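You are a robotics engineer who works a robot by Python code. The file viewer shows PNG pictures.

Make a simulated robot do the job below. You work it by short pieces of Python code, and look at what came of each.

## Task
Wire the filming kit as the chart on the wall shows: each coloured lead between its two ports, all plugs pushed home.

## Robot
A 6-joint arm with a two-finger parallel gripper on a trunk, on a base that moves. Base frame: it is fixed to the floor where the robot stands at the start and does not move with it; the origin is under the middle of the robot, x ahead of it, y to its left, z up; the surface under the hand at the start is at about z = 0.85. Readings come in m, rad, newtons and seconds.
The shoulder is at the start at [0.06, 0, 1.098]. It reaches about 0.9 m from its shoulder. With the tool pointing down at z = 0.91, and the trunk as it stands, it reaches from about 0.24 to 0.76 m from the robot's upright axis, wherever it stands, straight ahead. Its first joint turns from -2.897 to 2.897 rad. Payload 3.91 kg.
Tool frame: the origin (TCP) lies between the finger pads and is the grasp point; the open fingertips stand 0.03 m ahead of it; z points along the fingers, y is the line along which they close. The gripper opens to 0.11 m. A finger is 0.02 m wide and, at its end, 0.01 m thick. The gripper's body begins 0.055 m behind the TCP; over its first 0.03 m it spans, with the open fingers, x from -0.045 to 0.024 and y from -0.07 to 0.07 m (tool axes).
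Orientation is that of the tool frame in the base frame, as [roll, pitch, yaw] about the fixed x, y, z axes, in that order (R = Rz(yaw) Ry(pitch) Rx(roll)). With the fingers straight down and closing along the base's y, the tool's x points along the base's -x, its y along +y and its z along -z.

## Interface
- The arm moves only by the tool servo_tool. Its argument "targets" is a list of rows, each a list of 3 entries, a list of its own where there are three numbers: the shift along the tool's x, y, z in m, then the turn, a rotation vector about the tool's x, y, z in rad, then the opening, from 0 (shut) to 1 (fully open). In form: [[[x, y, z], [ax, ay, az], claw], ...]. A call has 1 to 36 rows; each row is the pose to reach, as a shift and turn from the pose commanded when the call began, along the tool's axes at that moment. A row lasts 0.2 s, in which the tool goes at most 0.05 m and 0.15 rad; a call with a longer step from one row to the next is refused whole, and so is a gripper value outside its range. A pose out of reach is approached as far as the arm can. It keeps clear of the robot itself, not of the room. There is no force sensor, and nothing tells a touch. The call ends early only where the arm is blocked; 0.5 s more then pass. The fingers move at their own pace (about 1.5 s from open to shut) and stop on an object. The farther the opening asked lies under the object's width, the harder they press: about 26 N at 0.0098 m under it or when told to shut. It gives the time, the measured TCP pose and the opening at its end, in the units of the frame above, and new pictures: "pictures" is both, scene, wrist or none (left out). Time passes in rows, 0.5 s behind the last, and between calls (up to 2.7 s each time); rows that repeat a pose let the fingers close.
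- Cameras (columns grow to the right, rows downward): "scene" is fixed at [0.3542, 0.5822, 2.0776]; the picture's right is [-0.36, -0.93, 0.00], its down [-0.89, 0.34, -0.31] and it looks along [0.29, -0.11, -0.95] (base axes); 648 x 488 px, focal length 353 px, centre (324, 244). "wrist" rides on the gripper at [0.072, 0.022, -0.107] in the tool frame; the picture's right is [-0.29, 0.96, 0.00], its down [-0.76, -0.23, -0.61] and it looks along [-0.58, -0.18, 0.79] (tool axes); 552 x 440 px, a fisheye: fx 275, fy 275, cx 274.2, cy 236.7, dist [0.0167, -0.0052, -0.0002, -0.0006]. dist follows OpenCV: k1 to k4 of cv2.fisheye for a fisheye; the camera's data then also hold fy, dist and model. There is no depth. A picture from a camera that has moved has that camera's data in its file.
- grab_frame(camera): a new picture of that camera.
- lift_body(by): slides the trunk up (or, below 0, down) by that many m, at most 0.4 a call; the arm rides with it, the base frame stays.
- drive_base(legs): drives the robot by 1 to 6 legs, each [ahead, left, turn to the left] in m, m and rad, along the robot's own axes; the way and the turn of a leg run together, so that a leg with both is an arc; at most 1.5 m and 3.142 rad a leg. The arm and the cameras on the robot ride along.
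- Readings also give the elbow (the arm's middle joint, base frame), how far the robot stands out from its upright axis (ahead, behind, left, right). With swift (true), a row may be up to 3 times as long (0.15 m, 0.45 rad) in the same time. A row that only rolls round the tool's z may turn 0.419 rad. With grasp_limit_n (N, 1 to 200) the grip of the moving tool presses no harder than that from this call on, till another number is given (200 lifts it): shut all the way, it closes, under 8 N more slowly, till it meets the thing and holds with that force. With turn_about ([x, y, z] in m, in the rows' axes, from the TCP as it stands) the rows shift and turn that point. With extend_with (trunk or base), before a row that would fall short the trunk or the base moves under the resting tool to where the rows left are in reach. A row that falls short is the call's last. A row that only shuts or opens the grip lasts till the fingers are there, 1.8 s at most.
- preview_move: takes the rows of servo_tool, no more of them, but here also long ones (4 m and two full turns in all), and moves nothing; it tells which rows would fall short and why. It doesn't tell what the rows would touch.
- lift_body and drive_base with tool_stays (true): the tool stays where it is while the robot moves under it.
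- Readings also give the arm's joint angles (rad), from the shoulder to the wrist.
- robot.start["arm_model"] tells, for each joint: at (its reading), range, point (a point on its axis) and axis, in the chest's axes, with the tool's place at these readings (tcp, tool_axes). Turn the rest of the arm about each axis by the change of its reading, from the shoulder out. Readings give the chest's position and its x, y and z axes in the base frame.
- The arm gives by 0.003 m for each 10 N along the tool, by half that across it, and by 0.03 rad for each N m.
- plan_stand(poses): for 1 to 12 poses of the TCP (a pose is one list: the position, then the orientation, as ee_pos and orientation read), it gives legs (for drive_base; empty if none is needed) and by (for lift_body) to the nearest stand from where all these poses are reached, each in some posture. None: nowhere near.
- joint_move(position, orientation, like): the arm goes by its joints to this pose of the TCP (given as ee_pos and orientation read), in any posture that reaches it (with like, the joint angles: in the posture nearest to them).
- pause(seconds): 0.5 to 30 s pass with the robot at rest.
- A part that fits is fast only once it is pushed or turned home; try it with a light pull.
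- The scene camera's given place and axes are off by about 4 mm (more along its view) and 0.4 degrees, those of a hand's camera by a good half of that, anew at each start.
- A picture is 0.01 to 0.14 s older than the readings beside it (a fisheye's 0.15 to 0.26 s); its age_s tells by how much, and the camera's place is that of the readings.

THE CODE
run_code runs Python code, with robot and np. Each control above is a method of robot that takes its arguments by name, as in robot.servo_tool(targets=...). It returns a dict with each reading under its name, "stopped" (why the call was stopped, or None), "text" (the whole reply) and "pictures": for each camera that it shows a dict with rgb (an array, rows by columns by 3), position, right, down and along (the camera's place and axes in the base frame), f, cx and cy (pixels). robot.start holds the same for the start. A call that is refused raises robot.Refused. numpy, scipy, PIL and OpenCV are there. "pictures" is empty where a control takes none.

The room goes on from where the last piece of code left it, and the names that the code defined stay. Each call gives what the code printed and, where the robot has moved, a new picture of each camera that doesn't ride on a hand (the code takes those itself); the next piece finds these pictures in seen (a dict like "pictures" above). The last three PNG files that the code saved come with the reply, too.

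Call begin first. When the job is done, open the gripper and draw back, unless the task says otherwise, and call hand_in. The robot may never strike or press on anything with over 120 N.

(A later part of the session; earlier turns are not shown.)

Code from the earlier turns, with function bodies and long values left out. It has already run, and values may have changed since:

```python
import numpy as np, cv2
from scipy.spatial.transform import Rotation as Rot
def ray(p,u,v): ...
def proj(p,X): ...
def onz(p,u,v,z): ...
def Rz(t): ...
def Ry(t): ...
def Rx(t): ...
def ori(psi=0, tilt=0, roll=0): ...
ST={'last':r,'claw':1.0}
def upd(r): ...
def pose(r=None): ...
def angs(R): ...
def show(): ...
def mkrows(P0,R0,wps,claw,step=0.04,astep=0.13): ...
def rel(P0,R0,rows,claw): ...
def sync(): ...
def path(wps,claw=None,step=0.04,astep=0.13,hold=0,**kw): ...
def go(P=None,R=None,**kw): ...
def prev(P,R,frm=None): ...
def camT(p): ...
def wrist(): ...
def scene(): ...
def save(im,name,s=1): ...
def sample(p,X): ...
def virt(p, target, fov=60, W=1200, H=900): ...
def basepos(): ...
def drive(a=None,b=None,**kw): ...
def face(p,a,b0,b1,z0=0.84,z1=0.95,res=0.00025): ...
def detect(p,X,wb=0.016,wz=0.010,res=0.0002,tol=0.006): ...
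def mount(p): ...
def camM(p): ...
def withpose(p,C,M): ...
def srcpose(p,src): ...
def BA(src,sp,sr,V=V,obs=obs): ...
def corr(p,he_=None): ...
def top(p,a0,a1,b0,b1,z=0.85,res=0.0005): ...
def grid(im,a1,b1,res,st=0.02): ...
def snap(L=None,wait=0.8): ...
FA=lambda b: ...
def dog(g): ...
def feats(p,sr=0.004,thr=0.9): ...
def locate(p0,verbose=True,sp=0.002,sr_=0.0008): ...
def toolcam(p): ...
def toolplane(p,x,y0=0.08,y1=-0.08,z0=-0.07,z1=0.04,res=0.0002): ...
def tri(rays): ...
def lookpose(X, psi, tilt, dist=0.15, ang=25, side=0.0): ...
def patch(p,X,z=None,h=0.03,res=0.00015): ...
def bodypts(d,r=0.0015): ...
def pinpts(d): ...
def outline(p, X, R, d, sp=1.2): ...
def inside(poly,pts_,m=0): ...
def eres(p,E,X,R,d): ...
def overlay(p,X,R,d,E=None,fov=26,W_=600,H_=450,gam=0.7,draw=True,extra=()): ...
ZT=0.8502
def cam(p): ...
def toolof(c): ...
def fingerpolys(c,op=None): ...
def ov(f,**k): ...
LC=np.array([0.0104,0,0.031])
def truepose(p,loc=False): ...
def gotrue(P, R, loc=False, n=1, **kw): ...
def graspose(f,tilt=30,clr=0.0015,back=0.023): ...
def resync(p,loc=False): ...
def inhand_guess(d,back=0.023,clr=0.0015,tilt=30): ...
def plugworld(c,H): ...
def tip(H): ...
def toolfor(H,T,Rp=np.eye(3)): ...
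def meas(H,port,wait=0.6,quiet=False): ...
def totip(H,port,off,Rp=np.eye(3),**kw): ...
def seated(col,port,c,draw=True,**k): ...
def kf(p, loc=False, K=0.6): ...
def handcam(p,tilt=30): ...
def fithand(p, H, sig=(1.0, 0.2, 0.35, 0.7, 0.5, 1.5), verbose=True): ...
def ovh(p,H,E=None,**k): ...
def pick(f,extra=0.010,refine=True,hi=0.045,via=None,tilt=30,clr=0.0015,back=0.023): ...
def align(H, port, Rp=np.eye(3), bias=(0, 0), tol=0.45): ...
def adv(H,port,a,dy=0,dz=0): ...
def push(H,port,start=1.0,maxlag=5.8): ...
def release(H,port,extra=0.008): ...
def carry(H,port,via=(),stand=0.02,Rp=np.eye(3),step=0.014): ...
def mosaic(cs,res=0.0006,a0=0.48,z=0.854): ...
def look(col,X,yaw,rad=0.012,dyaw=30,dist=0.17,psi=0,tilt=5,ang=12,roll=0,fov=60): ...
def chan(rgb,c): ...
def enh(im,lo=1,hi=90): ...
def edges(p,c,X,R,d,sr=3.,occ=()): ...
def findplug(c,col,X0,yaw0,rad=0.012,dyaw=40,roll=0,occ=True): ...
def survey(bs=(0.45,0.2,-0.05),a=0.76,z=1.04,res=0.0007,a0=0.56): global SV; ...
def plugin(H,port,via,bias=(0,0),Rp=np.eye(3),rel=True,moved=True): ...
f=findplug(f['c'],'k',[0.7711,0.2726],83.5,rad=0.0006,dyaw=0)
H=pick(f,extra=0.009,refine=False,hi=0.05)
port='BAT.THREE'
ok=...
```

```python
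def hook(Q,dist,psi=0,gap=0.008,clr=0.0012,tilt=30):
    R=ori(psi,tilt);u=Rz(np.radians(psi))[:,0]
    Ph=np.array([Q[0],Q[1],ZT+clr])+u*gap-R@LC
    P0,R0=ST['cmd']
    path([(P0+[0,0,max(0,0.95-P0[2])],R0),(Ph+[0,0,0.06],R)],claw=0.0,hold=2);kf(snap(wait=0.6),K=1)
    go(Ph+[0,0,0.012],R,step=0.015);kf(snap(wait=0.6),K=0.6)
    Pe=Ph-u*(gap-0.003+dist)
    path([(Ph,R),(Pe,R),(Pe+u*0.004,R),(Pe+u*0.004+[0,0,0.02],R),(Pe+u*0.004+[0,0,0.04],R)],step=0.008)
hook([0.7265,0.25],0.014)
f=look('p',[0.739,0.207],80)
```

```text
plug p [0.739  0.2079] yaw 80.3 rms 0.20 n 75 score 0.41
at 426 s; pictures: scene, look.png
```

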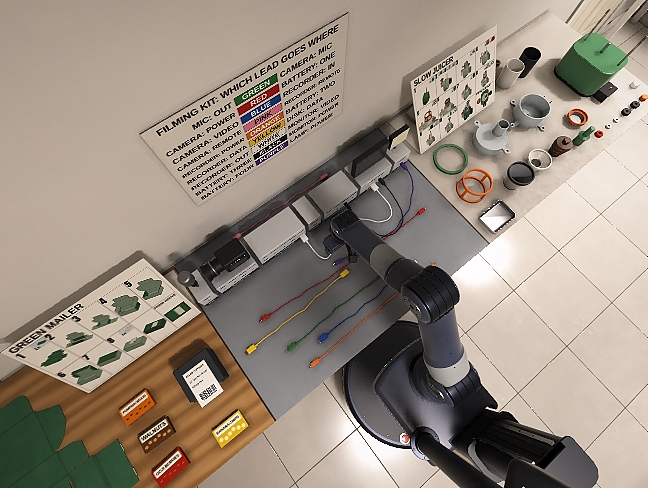

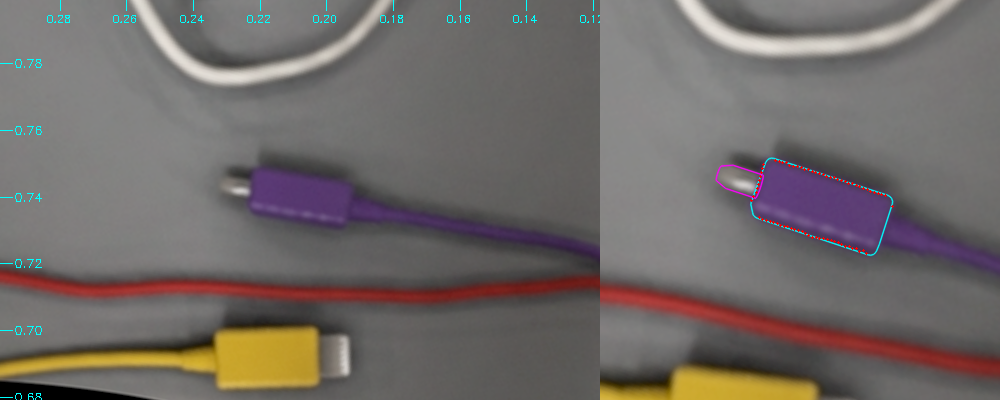

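```python
H=pick(f,extra=0.009)
port='BAT.FOUR'
ok=False
if abs(H['p0']['open']-0.0118)<0.0006:
    ok=plugin(H,port,[(np.array([0.735,0.16,0.935]),ori(70,30)),(np.array([0.755,0.08,0.94]),ori(35,30)),(np.array([0.79,0.025,0.94]),ori(5,30))])
if ok: survey();
```

```text
plug p [0.7392 0.2065] yaw 80.1 rms 0.20 n 73 score 0.36
plug p [0.7397 0.2081] yaw 80.2 rms 0.15 n 72 score 0.32
grasp: open 0.0117 LC height mm 1.3 P-Pg [ 0.  -0.1  0.2] [ 0.4  0.9 -0.2]
hand fit [ 0.1   0.26 -0.11 -0.1  -0.05  0.83  0.03] n 39 rms 0.17 tip shift [ 0.09  0.61 -0.09]
loc n 13 rms 0.07 d mm [-0.47  0.1   0.63] mrad [1.9 0.  0.1] sd [0.14 0.18 0.16]
hand fit [-0.48 -0.06  0.1  -0.03 -0.67  0.16  0.15] n 29 rms 0.11 tip shift [-0.48  0.01  0.38]
aligned after 3 tip [-1.62 -0.17  0.31] off [ 0.59 -1.2  -0.33] n 20 [-0.82 29.77  0.22]
 aim 1.0 tip [0.71 0.16 0.07] lag 0.3 tilt 29.61 n 22
 aim 3.5 tip [2.14 0.24 0.04] lag 1.4 tilt 29.44 n 21
 aim 6.0 tip [3.84 0.25 0.  ] lag 2.2 tilt 29.50 n 21
 aim 8.5 tip [ 4.81  0.25 -0.  ] lag 3.7 tilt 29.15 n 21
 aim 10.6 tip [5.46 0.26 0.02] lag 5.2 tilt 28.99 n 22
 aim 12.3 tip [ 8.83  0.23 -0.03] lag 3.4 tilt 29.12 n 21
 aim 14.6 tip [ 9.57  0.24 -0.04] lag 5.1 tilt 28.96 n 22
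 aim 16.4 tip [ 9.59  0.24 -0.06] lag 6.8 tilt 28.71 n 22
stop at 9.59 of 9.5 HOME
 aim 9.9 tip [9.61 0.22 0.03] lag 0.3 tilt 29.56 n 22
hand fit [-0.73 -0.02  0.03  0.03 -0.29 -0.19  0.41] n 37 rms 0.12 tip shift [-0.73 -0.1   0.15]
 aim 8.2 tip [9.61 0.2  0.04] lag -1.4 tilt 29.78 n 22
 aim 14.1 tip [ 9.61  0.22 -0.03] lag 4.5 tilt 29.14 n 22
 aim 9.8 tip [9.59 0.21 0.04] lag 0.2 tilt 29.73 n 22
held the pull final 9.59
released
at 469 s; pictures: scene, pick.png, v.png, survey.png
```

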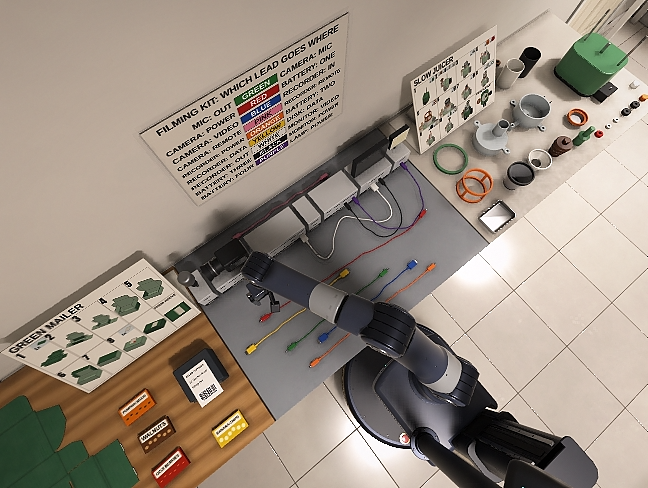

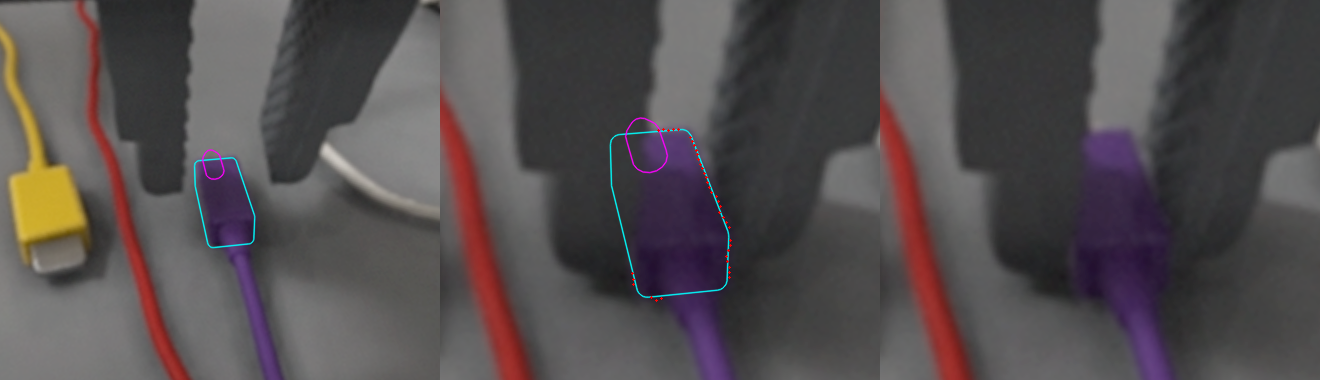

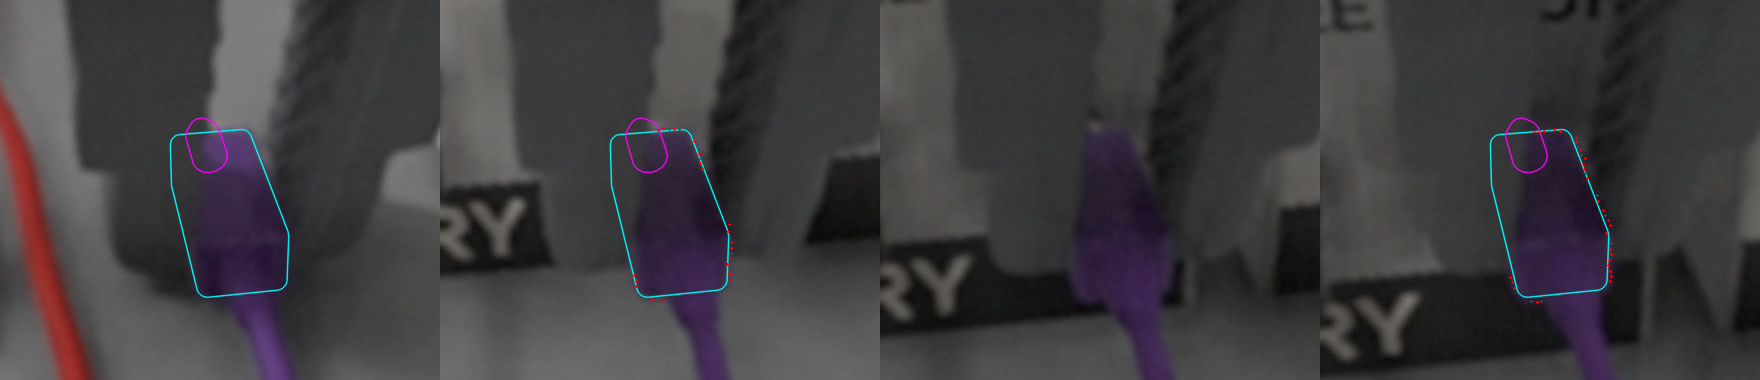

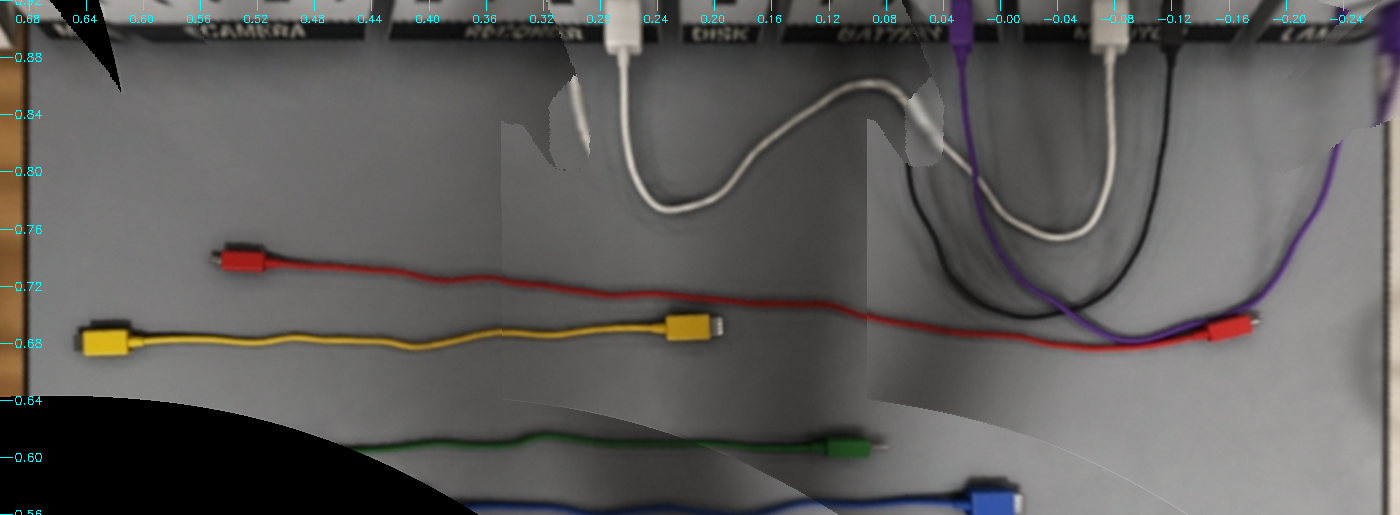

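```python
hook([0.6805,-0.032],0.035)
go([0.72,0.1,0.98],ori(0,10))
f=look('r',[0.737,0.527],86)
if f['rms']<0.25: H=pick(f,extra=0.012)
```

```text
plug r [0.7359 0.5247] yaw 86.1 rms 0.14 n 76 score 0.64
plug r [0.7373 0.5245] yaw 86.9 rms 0.24 n 73 score 0.52
plug r [0.7374 0.5223] yaw 86.7 rms 0.23 n 74 score 0.48
grasp: open 0.0119 LC height mm 1.5 P-Pg [-0.6  0.6 -0.1] [-0.4  0.7 -0. ]
hand fit [-0.16  0.12 -0.11 -0.07 -0.07  0.86  0.23] n 40 rms 0.16 tip shift [-0.17  0.48 -0.08]
at 498 s; pictures: scene, look.png, pick.png
```

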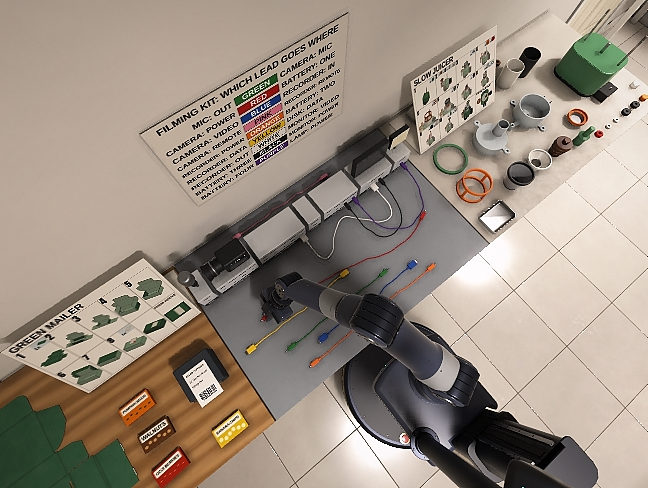

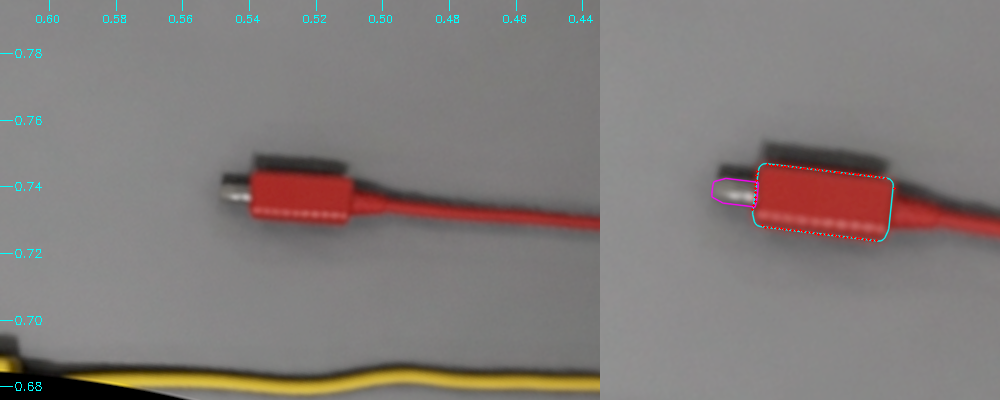

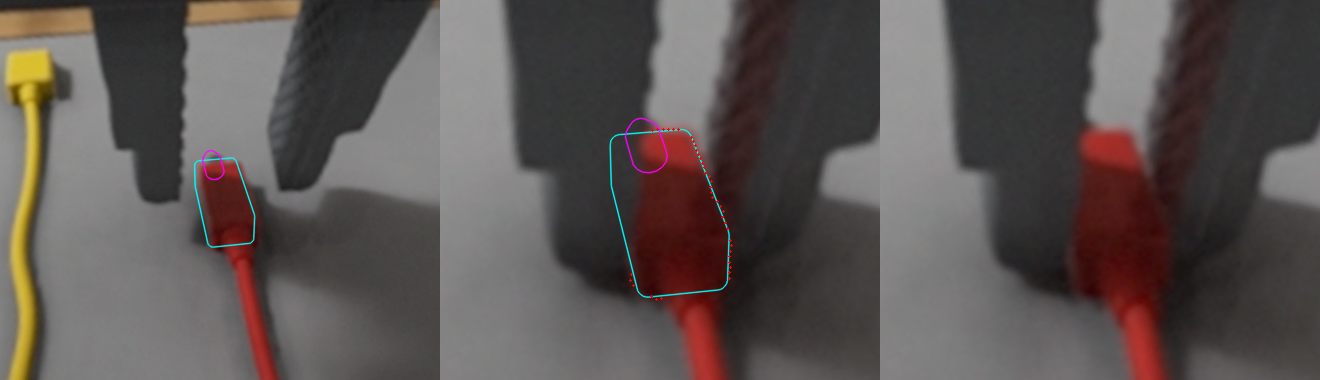

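```python
fithand.__defaults__=((1.0,0.1,0.35,0.4,0.4,0.25),True)
H['R']=H['R']@Rz(np.radians(-0.4))
port='CAM.POWER'
ok=plugin(H,port,[(np.array([0.735,0.62,0.92]),ori(85,30)),(np.array([0.77,0.6,0.925]),ori(45,30)),(np.array([0.80,0.555,0.925]),ori(10,30))])
if ok: survey();
```

```text
loc n 9 rms 0.07 d mm [0.57 0.95 0.26] mrad [-0.3 -0.  -0.2] sd [0.13 0.18 0.16]
hand fit [-0.66 -0.06  0.1   0.   -0.4   0.15  0.26] n 42 rms 0.13 tip shift [-0.66 -0.    0.27]
aligned after 3 tip [-1.99 -0.34 -0.21] off [-0.16 -0.01  0.07] n 16 [-0.34 29.79  0.22]
 aim 1.0 tip [ 0.45 -0.72 -0.4 ] lag 0.6 tilt 29.82 n 15
 aim 3.5 tip [ 2.41  0.03 -0.26] lag 1.1 tilt 29.71 n 15
 aim 6.0 tip [ 4.01  0.06 -0.25] lag 2.0 tilt 29.57 n 16
 aim 8.5 tip [ 5.27  0.06 -0.27] lag 3.2 tilt 29.36 n 15
 aim 11.0 tip [ 6.26  0.07 -0.27] lag 4.7 tilt 29.19 n 15
 aim 12.1 tip [ 8.49  0.07 -0.28] lag 3.6 tilt 29.30 n 15
 aim 14.3 tip [10.29  0.07 -0.31] lag 4.0 tilt 29.27 n 16
 aim 16.1 tip [10.31  0.1  -0.34] lag 5.8 tilt 29.12 n 16
stop at 10.31 of 9.5 HOME
 aim 10.6 tip [10.31  0.07 -0.27] lag 0.3 tilt 29.60 n 16
hand fit [-0.66 -0.12  0.07 -0.13 -0.8  -0.03  0.35] n 42 rms 0.15 tip shift [-0.66 -0.14  0.41]
 aim 8.9 tip [10.31  0.08 -0.24] lag -1.4 tilt 29.89 n 16
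 aim 14.8 tip [10.34  0.1  -0.32] lag 4.5 tilt 29.31 n 16
 aim 10.5 tip [10.32  0.07 -0.28] lag 0.2 tilt 29.59 n 16
held the pull final 10.32
released
at 533 s; pictures: scene, v.png, survey.png
```

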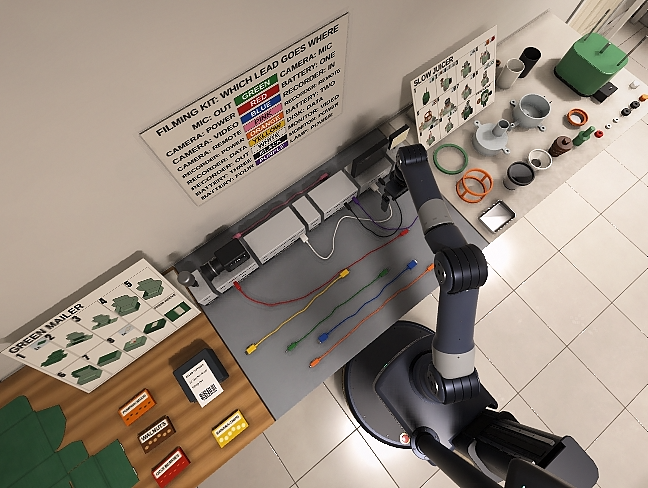

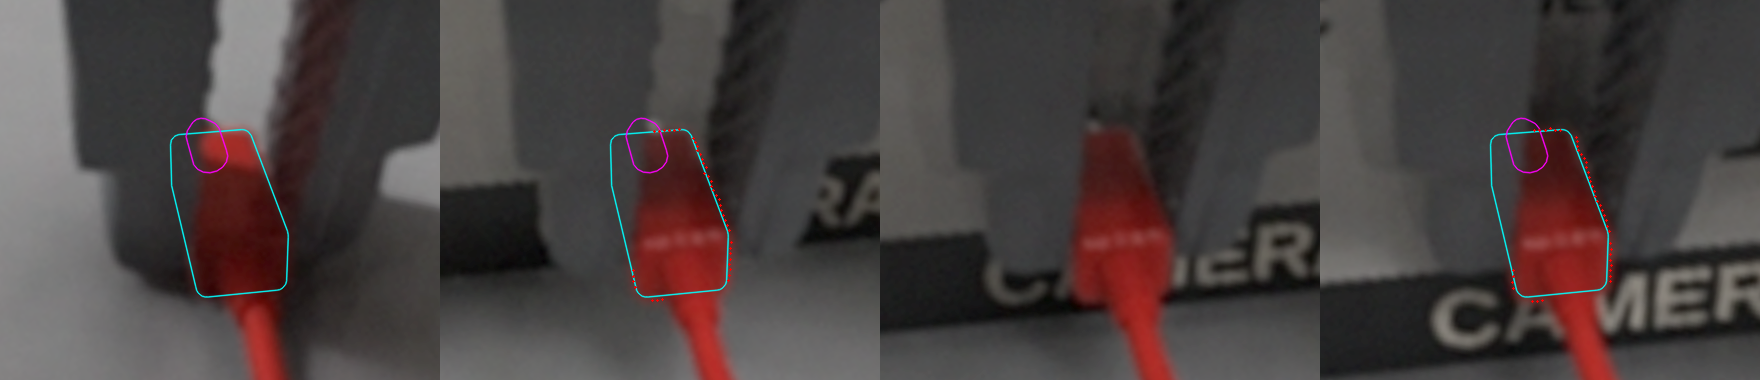

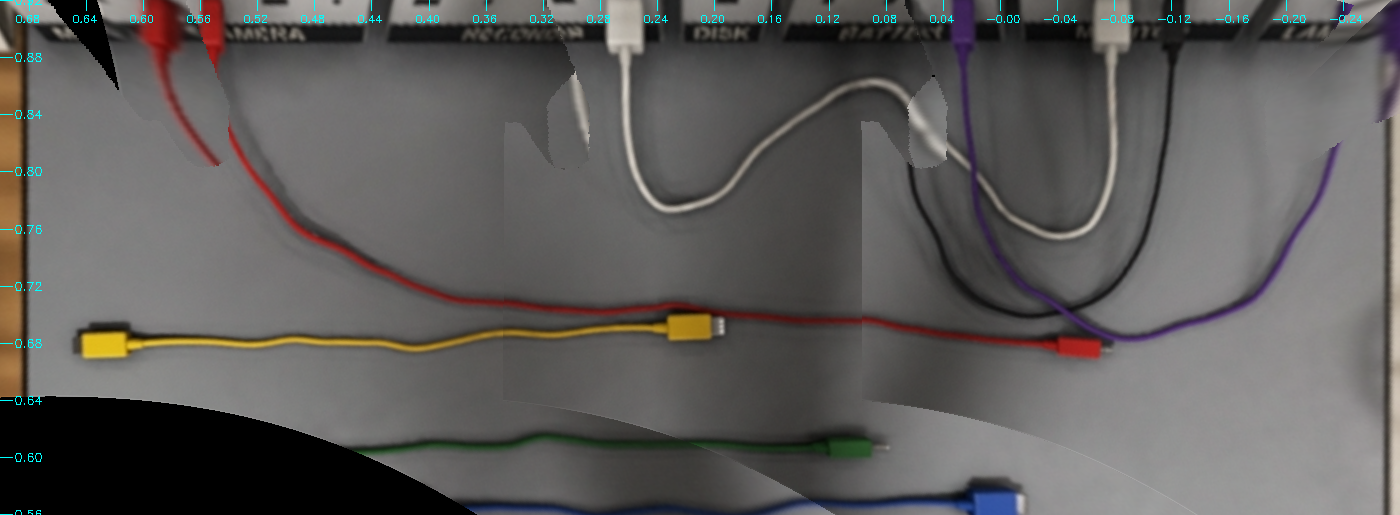

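```python
hook([0.681,-0.0245],0.032)
f=look('r',[0.65,-0.05],-92,rad=0.02)
```

```text
plug r [ 0.6468 -0.0534] yaw -96.0 rms 0.16 n 75 score 0.67
at 544 s; pictures: scene, look.png
```

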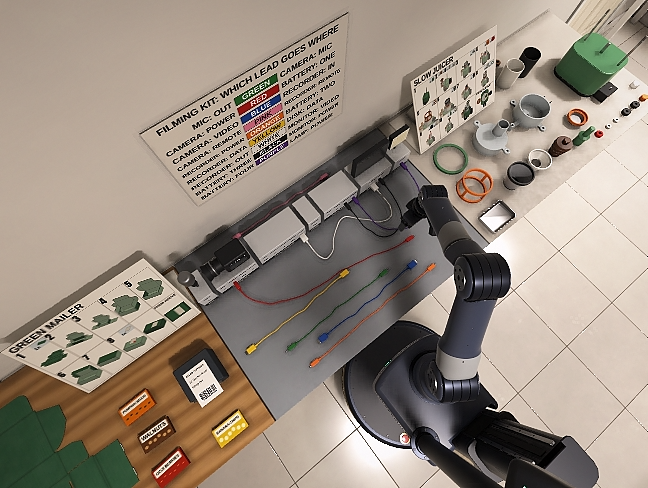

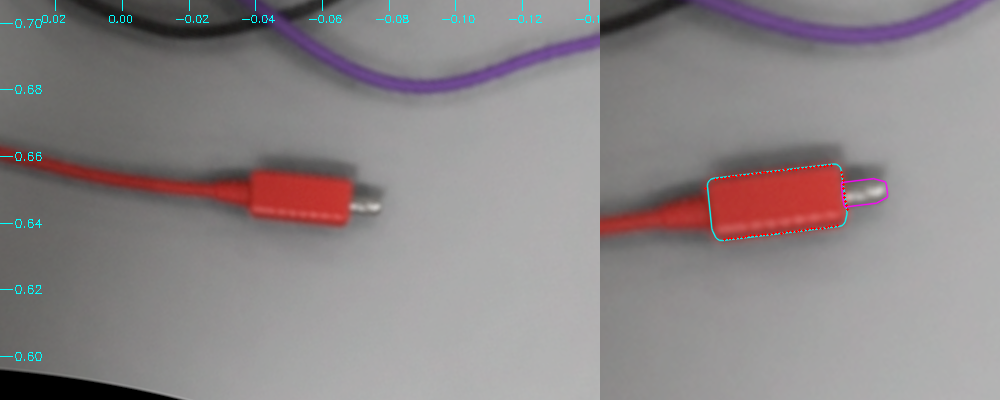

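```python
H=pick(f,extra=0.012)
port='BAT.ONE';ok=False
if abs(H['p0']['open']-0.0118)<0.0006:
    ok=plugin(H,port,[(np.array([0.68,-0.035,0.945]),ori(-85,30)),(np.array([0.77,0.0,0.96]),ori(-65,30)),(np.array([0.81,0.07,0.965]),ori(-35,30)),(np.array([0.815,0.13,0.95]),ori(-5,30))])
if ok: survey();
```

```text
plug r [ 0.6487 -0.0514] yaw -95.9 rms 0.27 n 73 score 0.52
plug r [ 0.6482 -0.0537] yaw -96.1 rms 0.26 n 74 score 0.52
grasp: open 0.0117 LC height mm 1.4 P-Pg [-0.4 -0.3 -0.8] [ 0.1  0.2 -0.1]
hand fit [-1.04 -0.02 -0.04  0.09  0.04 -0.09  0.23] n 40 rms 0.16 tip shift [-1.04 -0.06 -0.05]
loc n 19 rms 0.08 d mm [-0.31  0.85 -0.31] mrad [-0.2  0.1 -0. ] sd [0.11 0.14 0.15]
hand fit [-0.39  0.1  -0.08 -0.06 -0.79 -0.02  0.16] n 42 rms 0.15 tip shift [-0.39  0.09  0.25]
aligned after 7 tip [-1.82 -1.    0.75] off [0.21 0.48 0.19] n 22 [ 0.07 30.36 -0.3 ]
 aim 1.0 tip [ 0.76 -0.04  0.43] lag 0.2 tilt 30.39 n 22
 aim 3.5 tip [ 2.31 -0.04  0.44] lag 1.2 tilt 30.33 n 23
 aim 6.0 tip [ 3.37 -0.04  0.44] lag 2.6 tilt 30.12 n 22
 aim 8.5 tip [ 4.58 -0.05  0.43] lag 3.9 tilt 30.10 n 22
 aim 10.4 tip [ 7.24 -0.06  0.41] lag 3.1 tilt 30.18 n 22
 aim 12.9 tip [ 9.14 -0.08  0.39] lag 3.7 tilt 29.97 n 20
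 aim 14.9 tip [ 9.14 -0.06  0.37] lag 5.8 tilt 29.75 n 20
stop at 9.14 of 9.5 HOME
 aim 9.4 tip [ 9.14 -0.08  0.42] lag 0.3 tilt 30.37 n 23
hand fit [-0.6   0.22 -0.02 -0.25 -0.64  0.16  0.33] n 42 rms 0.16 tip shift [-0.6   0.28  0.25]
 aim 7.7 tip [ 9.1  -0.08  0.47] lag -1.4 tilt 30.82 n 23
 aim 13.6 tip [ 9.13 -0.05  0.37] lag 4.5 tilt 30.01 n 22
 aim 9.3 tip [ 9.15 -0.08  0.38] lag 0.2 tilt 30.22 n 22
held the pull final 9.15
released
at 594 s; pictures: scene, pick.png, v.png, survey.png
```

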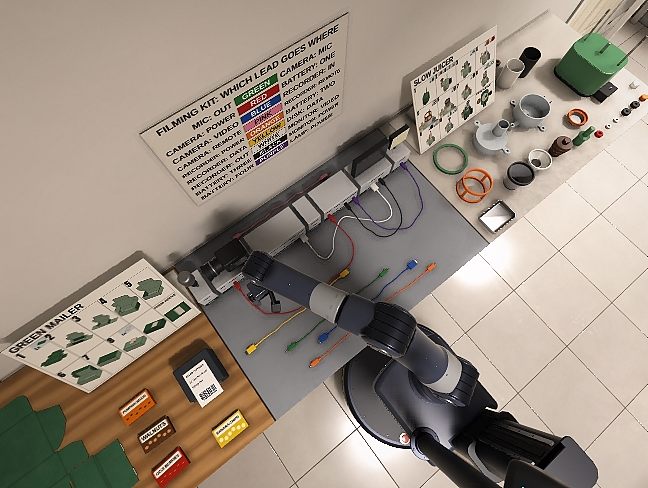

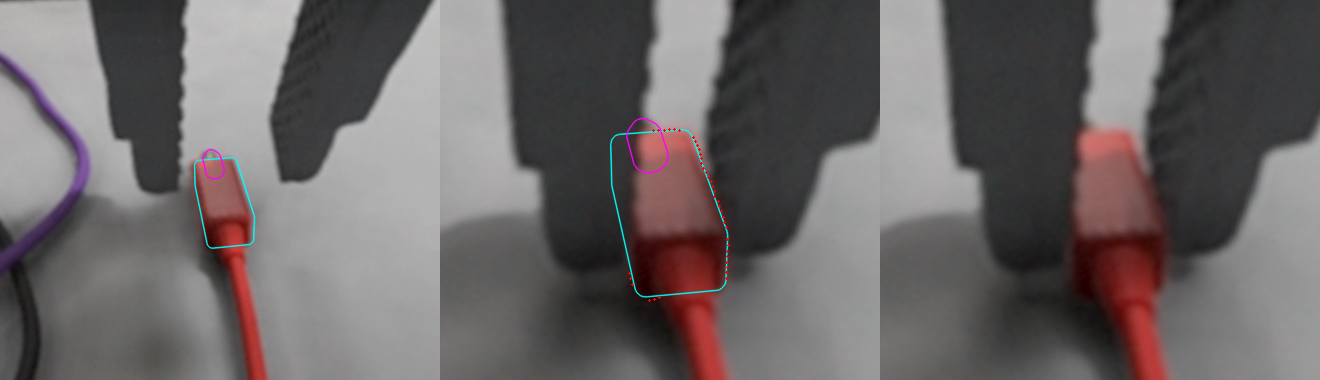

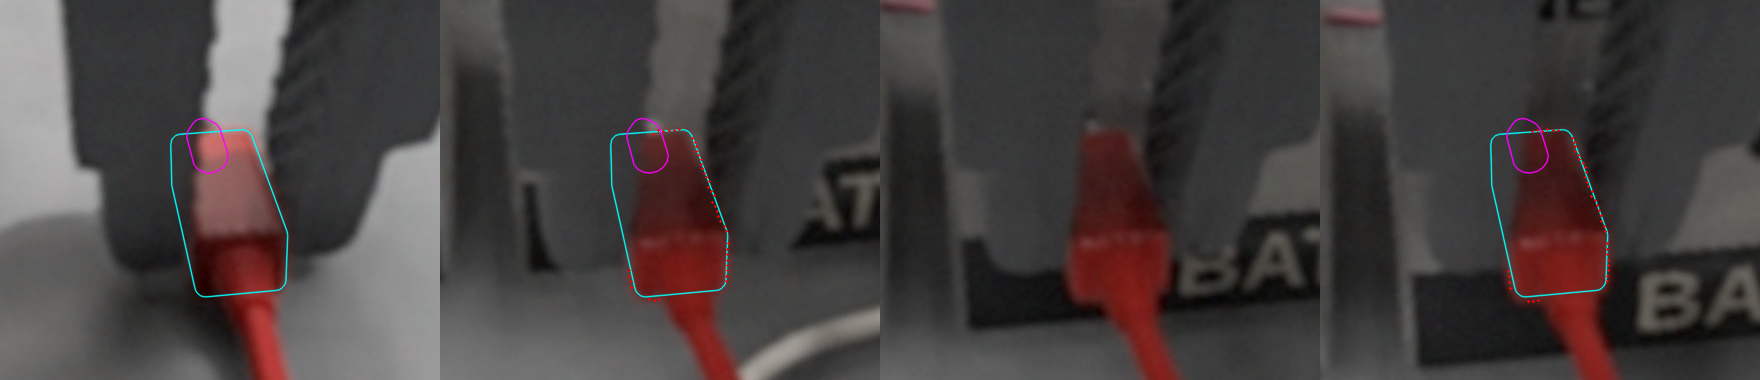

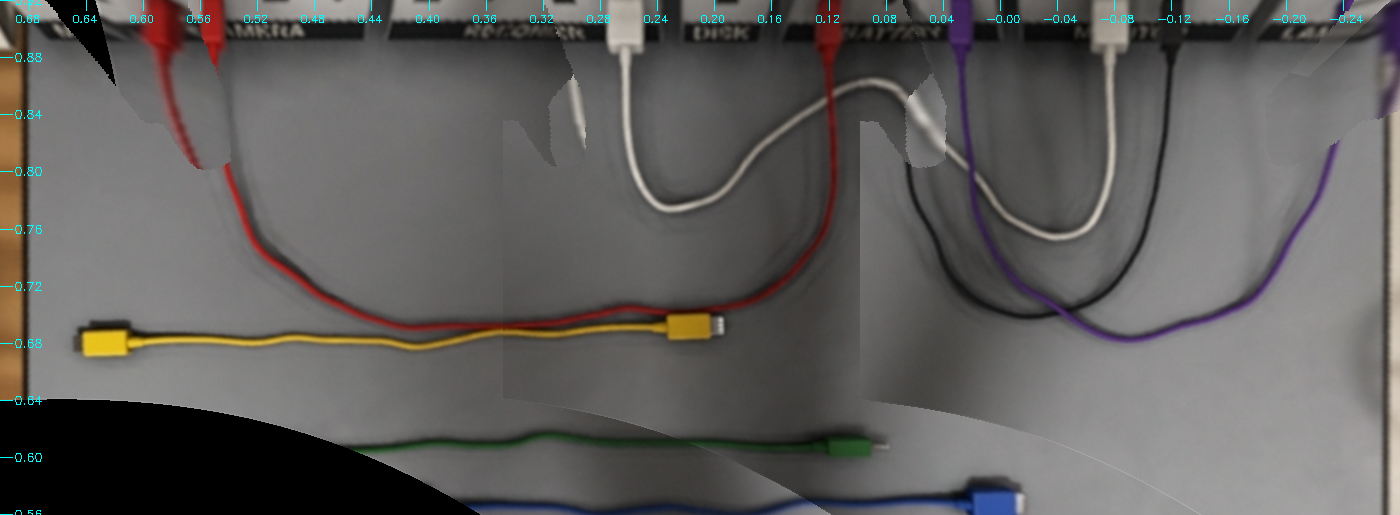

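```python
f=look('y',[0.692,0.218],-88)
```

```text
plug y [0.6922 0.218 ] yaw -88.1 rms 0.21 n 84 score 0.65
at 597 s; pictures: scene, look.png
```

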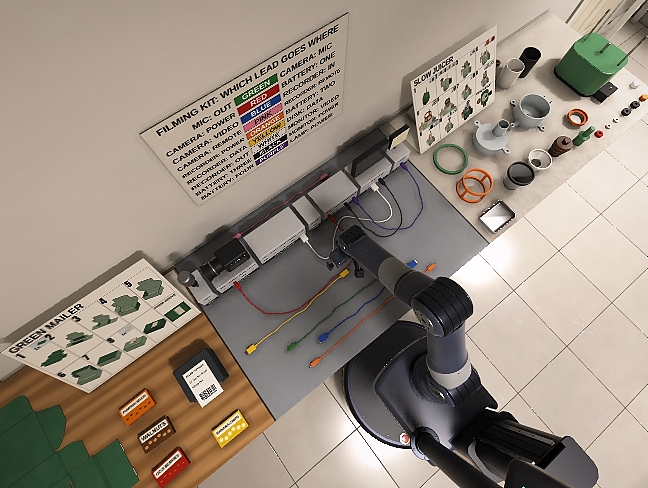

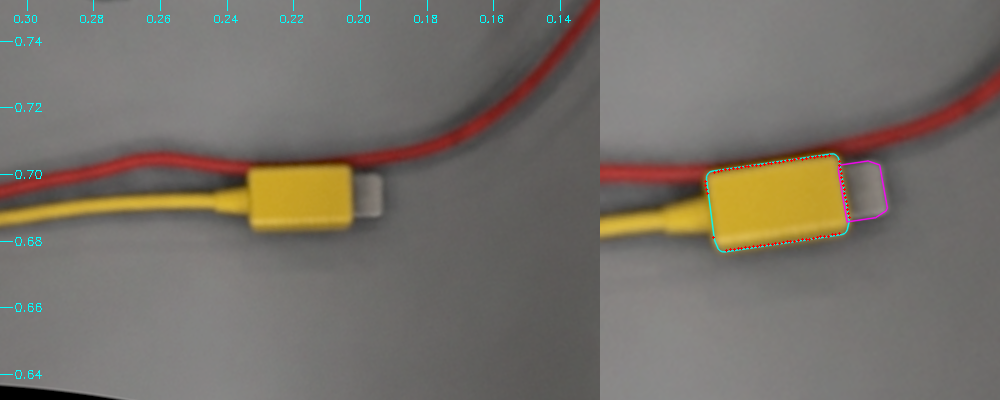

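```python
hook([0.6908,0.26],0.037,gap=0.006,clr=0.0015)
f=look('y',[0.66,0.218],-88,rad=0.02)
```

```text
plug y [0.6581 0.2175] yaw -84.6 rms 0.24 n 84 score 0.66
at 607 s; pictures: scene, look.png
```

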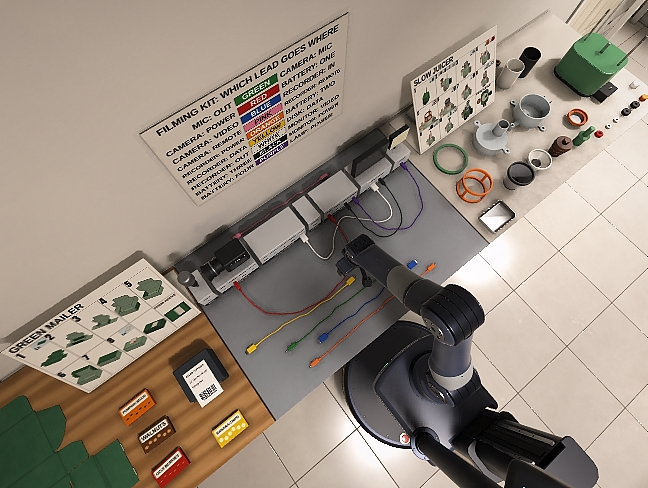

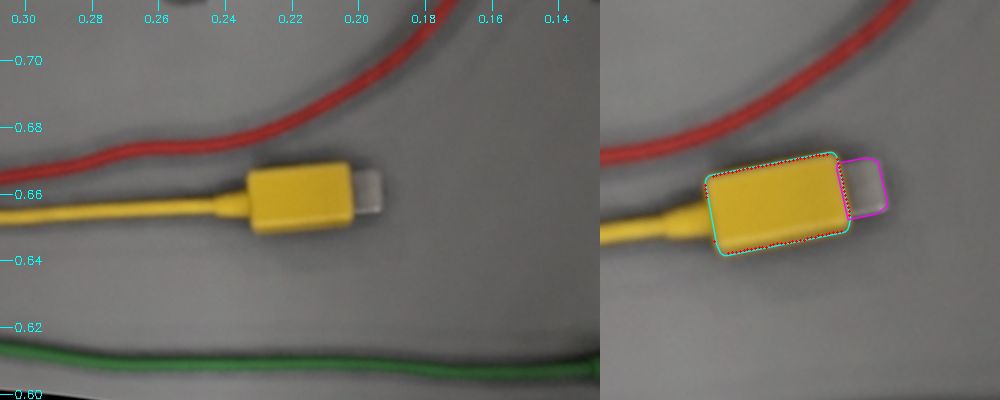

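```python
hook([0.6555,0.256],0.014,gap=0.0075,clr=0.0015,tilt=38)
f=look('y',[0.646,0.218],-85,rad=0.012)
```

```text
plug y [0.6572 0.2185] yaw -84.9 rms 0.20 n 76 score 0.65
at 617 s; pictures: scene, look.png
```

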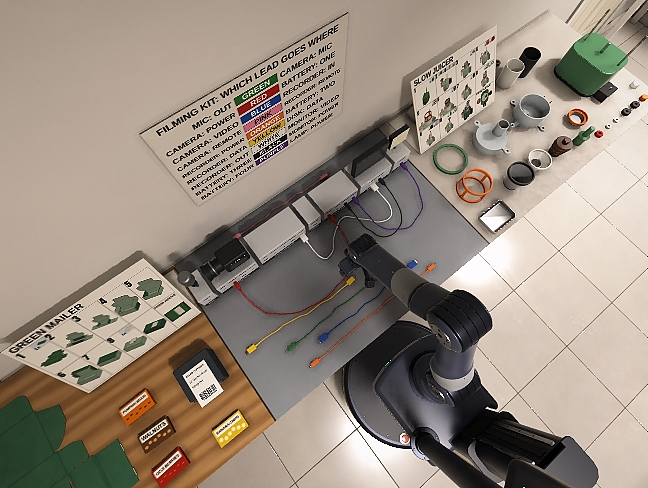

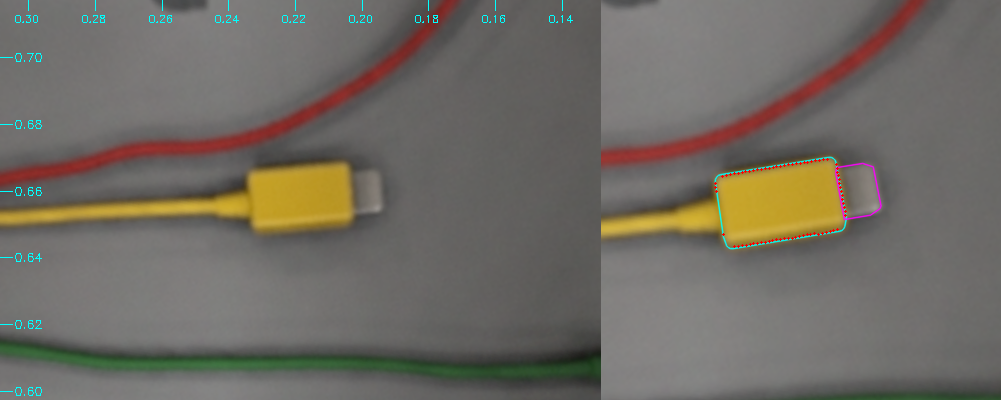

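```python
show();print(ST['last']['text']);print(lookpose([0.646,0.218,0.855],0,5,0.17,12)[0])
def path(wps,claw=None,step=0.04,astep=0.13,hold=0,**kw):
    if claw is None: claw=ST['claw']
    ST['claw']=claw
    P0,R0=ST['cmd']
    rows=mkrows(P0,R0,wps,claw,step,astep)
    rows+= [rows[-1]]*hold
    while rows:
        ch,rows=rows[:30],rows[30:]
        P0,R0=ST['cmd']
        r=upd(robot.servo_tool(targets=rel(P0,R0,ch,claw),**kw))
        ST['cmd']=ch[-1];P,R=pose()
        e=np.linalg.norm(P-ch[-1][0]);ea=Rot.from_matrix(R@ch[-1][1].T).magnitude()
        if r.get('stopped') or e>0.012 or ea>0.06 or 'short' in r['text']:
            print(r['text'],'\nwanted',ch[-1][0],angs(ch[-1][1]),'got',P,angs(R));sync()
            raise RuntimeError('move fell short')
    return True
for t in(38,30):
    R=ori(0,t);print(t,prev(np.array([0.663,0.256,ZT+0.06])-R@LC,R))
```

```text
P [0.6813 0.1954 0.962 ] psi,tilt,roll [ 0.08  4.3  -0.09] open 0.0771 q [0.023, 0.513, 0.0, 1.648, 0.0, 0.904, -0.028] t 616.6 stopped None
time_s: 616.6
ee_pos: [0.5962, 0.3832, 0.962]
orientation: [-3.14, 0.075, -2.848]
opening: 0.0771
joint angles: [0.023, 0.513, 0.0, 1.648, 0.0, 0.904, -0.028]
elbow: [0.3278, 0.3095, 1.3802]
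trunk travel left (down, up): [-0.488, 0.102]
robot x, y, heading: [0.1205, 0.2506, 0.292]
stands out: [0.531, 0.296, 0.296, 0.296]
chest position: [0.124, 0.2521, 1.047]
chest axes: [[0.9579, 0.287, -0.0007], [-0.287, 0.9579, -0.0004], [0.0005, 0.0006, 1.0]]
[0.6799 0.1966 0.9138]
38 would fall short: row 1 (row 1: the arm can't take that pose from this posture; short by 0.004 m and 0.035 rad; another posture of the arm reaches the last pose; with extend_with the robot looks for a place from which the rows are in reach)
30 every row is in reach
at 617 s; pictures: scene
```

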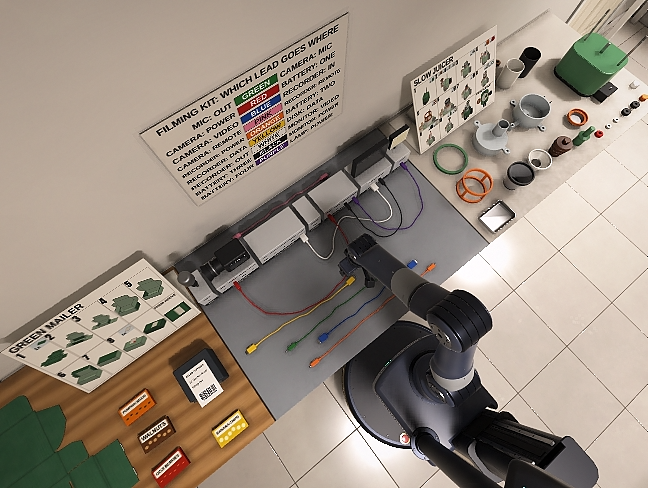

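```python
go([0.70,0.2,1.04],ori(0,10))
upd(robot.lift_body(by=-0.07));sync();show()
R=ori(0,33);print(prev(np.array([0.663,0.256,ZT+0.06])-R@LC,R),prev(np.array([0.64,0.256,ZT])-R@LC,R))
hook([0.6555,0.256],0.014,gap=0.0072,clr=0.0015,tilt=33)
f=look('y',[0.646,0.218],-85,rad=0.012)
```

```text
P [0.7019 0.1983 0.9715] psi,tilt,roll [-0.28  9.45 -0.15] open 0.0771 q [0.016, 0.405, 0.0, 1.548, 0.0, 1.023, -0.012] t 619.2 stopped None
every row is in reach every row is in reach
plug y [0.6425 0.2174] yaw -89.0 rms 0.21 n 84 score 0.68
at 629 s; pictures: scene, look.png
```

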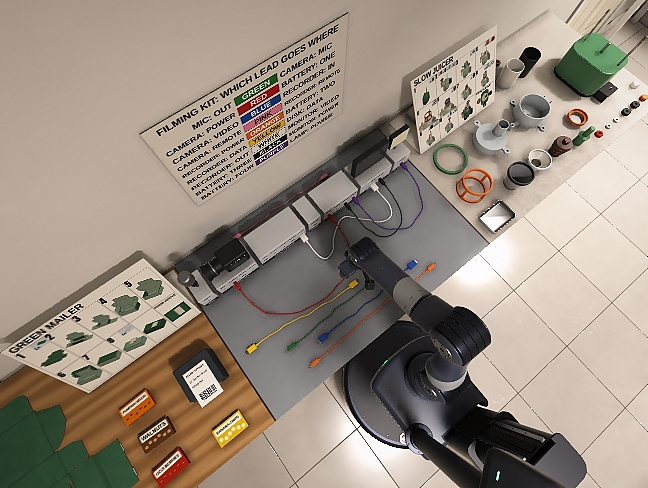

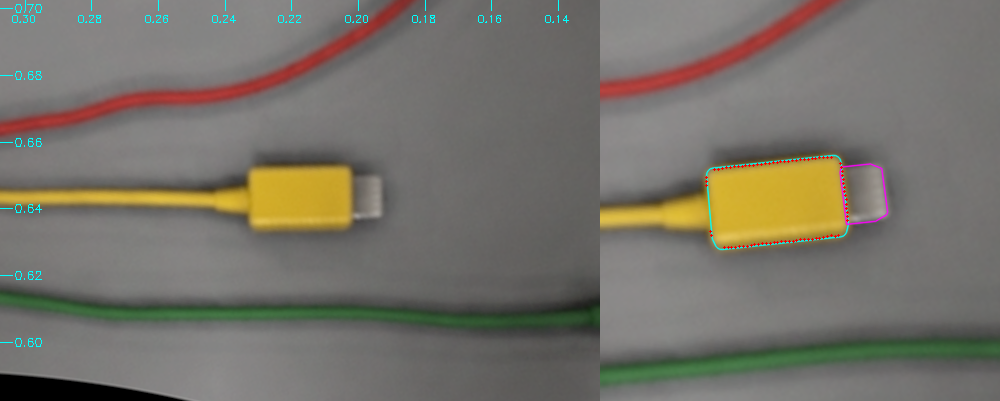

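```python
H=pick(f,extra=0.010)
port='DISK.DATA';ok=False
if abs(H['p0']['open']-0.016)<0.0012:
    ok=plugin(H,port,[(np.array([0.645,0.21,0.935]),ori(-85,30)),(np.array([0.72,0.18,0.945]),ori(-50,30)),(np.array([0.79,0.19,0.94]),ori(-10,30))])
if ok: survey();
```

```text
plug y [0.6439 0.2189] yaw -89.4 rms 0.17 n 85 score 0.54
plug y [0.6442 0.2189] yaw -89.5 rms 0.17 n 87 score 0.52
grasp: open 0.016 LC height mm 2.1 P-Pg [-0.5  0.9  0.1] [-0.6  0.7  0.6]
hand fit [-1.18  0.05 -0.38 -0.02 -0.45 -0.49  0.18] n 55 rms 0.20 tip shift [-1.18 -0.15 -0.2 ]
loc n 17 rms 0.09 d mm [-0.22  1.2   0.63] mrad [-0.6  0.1 -0.8] sd [0.1  0.22 0.14]
hand fit [-0.37  0.04 -0.09 -0.42 -0.61 -0.02 -0.08] n 56 rms 0.16 tip shift [-0.37  0.04  0.17]
aligned after 3 tip [-1.87 -0.35 -0.26] off [-0.18  0.22 -0.41] n 25 [ 0.44 29.52 -0.  ]
 aim 1.0 tip [ 0.71 -0.47  0.53] lag 0.3 tilt 29.52 n 25
 aim 3.5 tip [ 1.88 -0.28  0.55] lag 1.6 tilt 29.28 n 26
 aim 6.0 tip [3.41 0.01 0.56] lag 2.6 tilt 29.14 n 26
 aim 8.5 tip [4.43 0.03 0.53] lag 4.1 tilt 29.05 n 26
 aim 10.2 tip [7.   0.15 0.51] lag 3.2 tilt 29.18 n 27
 aim 12.7 tip [8.68 0.15 0.51] lag 4.1 tilt 29.14 n 25
 aim 14.5 tip [8.75 0.15 0.46] lag 5.7 tilt 28.80 n 25
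stop at 8.75 of 9.0 HOME
 aim 9.0 tip [8.75 0.13 0.53] lag 0.3 tilt 29.47 n 25
hand fit [-0.37  0.02 -0.01 -0.24 -0.95  0.11 -0.02] n 56 rms 0.16 tip shift [-0.37  0.07  0.39]
 aim 7.3 tip [8.74 0.09 0.54] lag -1.4 tilt 29.82 n 26
 aim 13.2 tip [8.76 0.08 0.48] lag 4.5 tilt 29.16 n 25
 aim 8.9 tip [8.75 0.08 0.52] lag 0.2 tilt 29.61 n 26
held the pull final 8.75
released
at 673 s; pictures: scene, pick.png, v.png, survey.png
```

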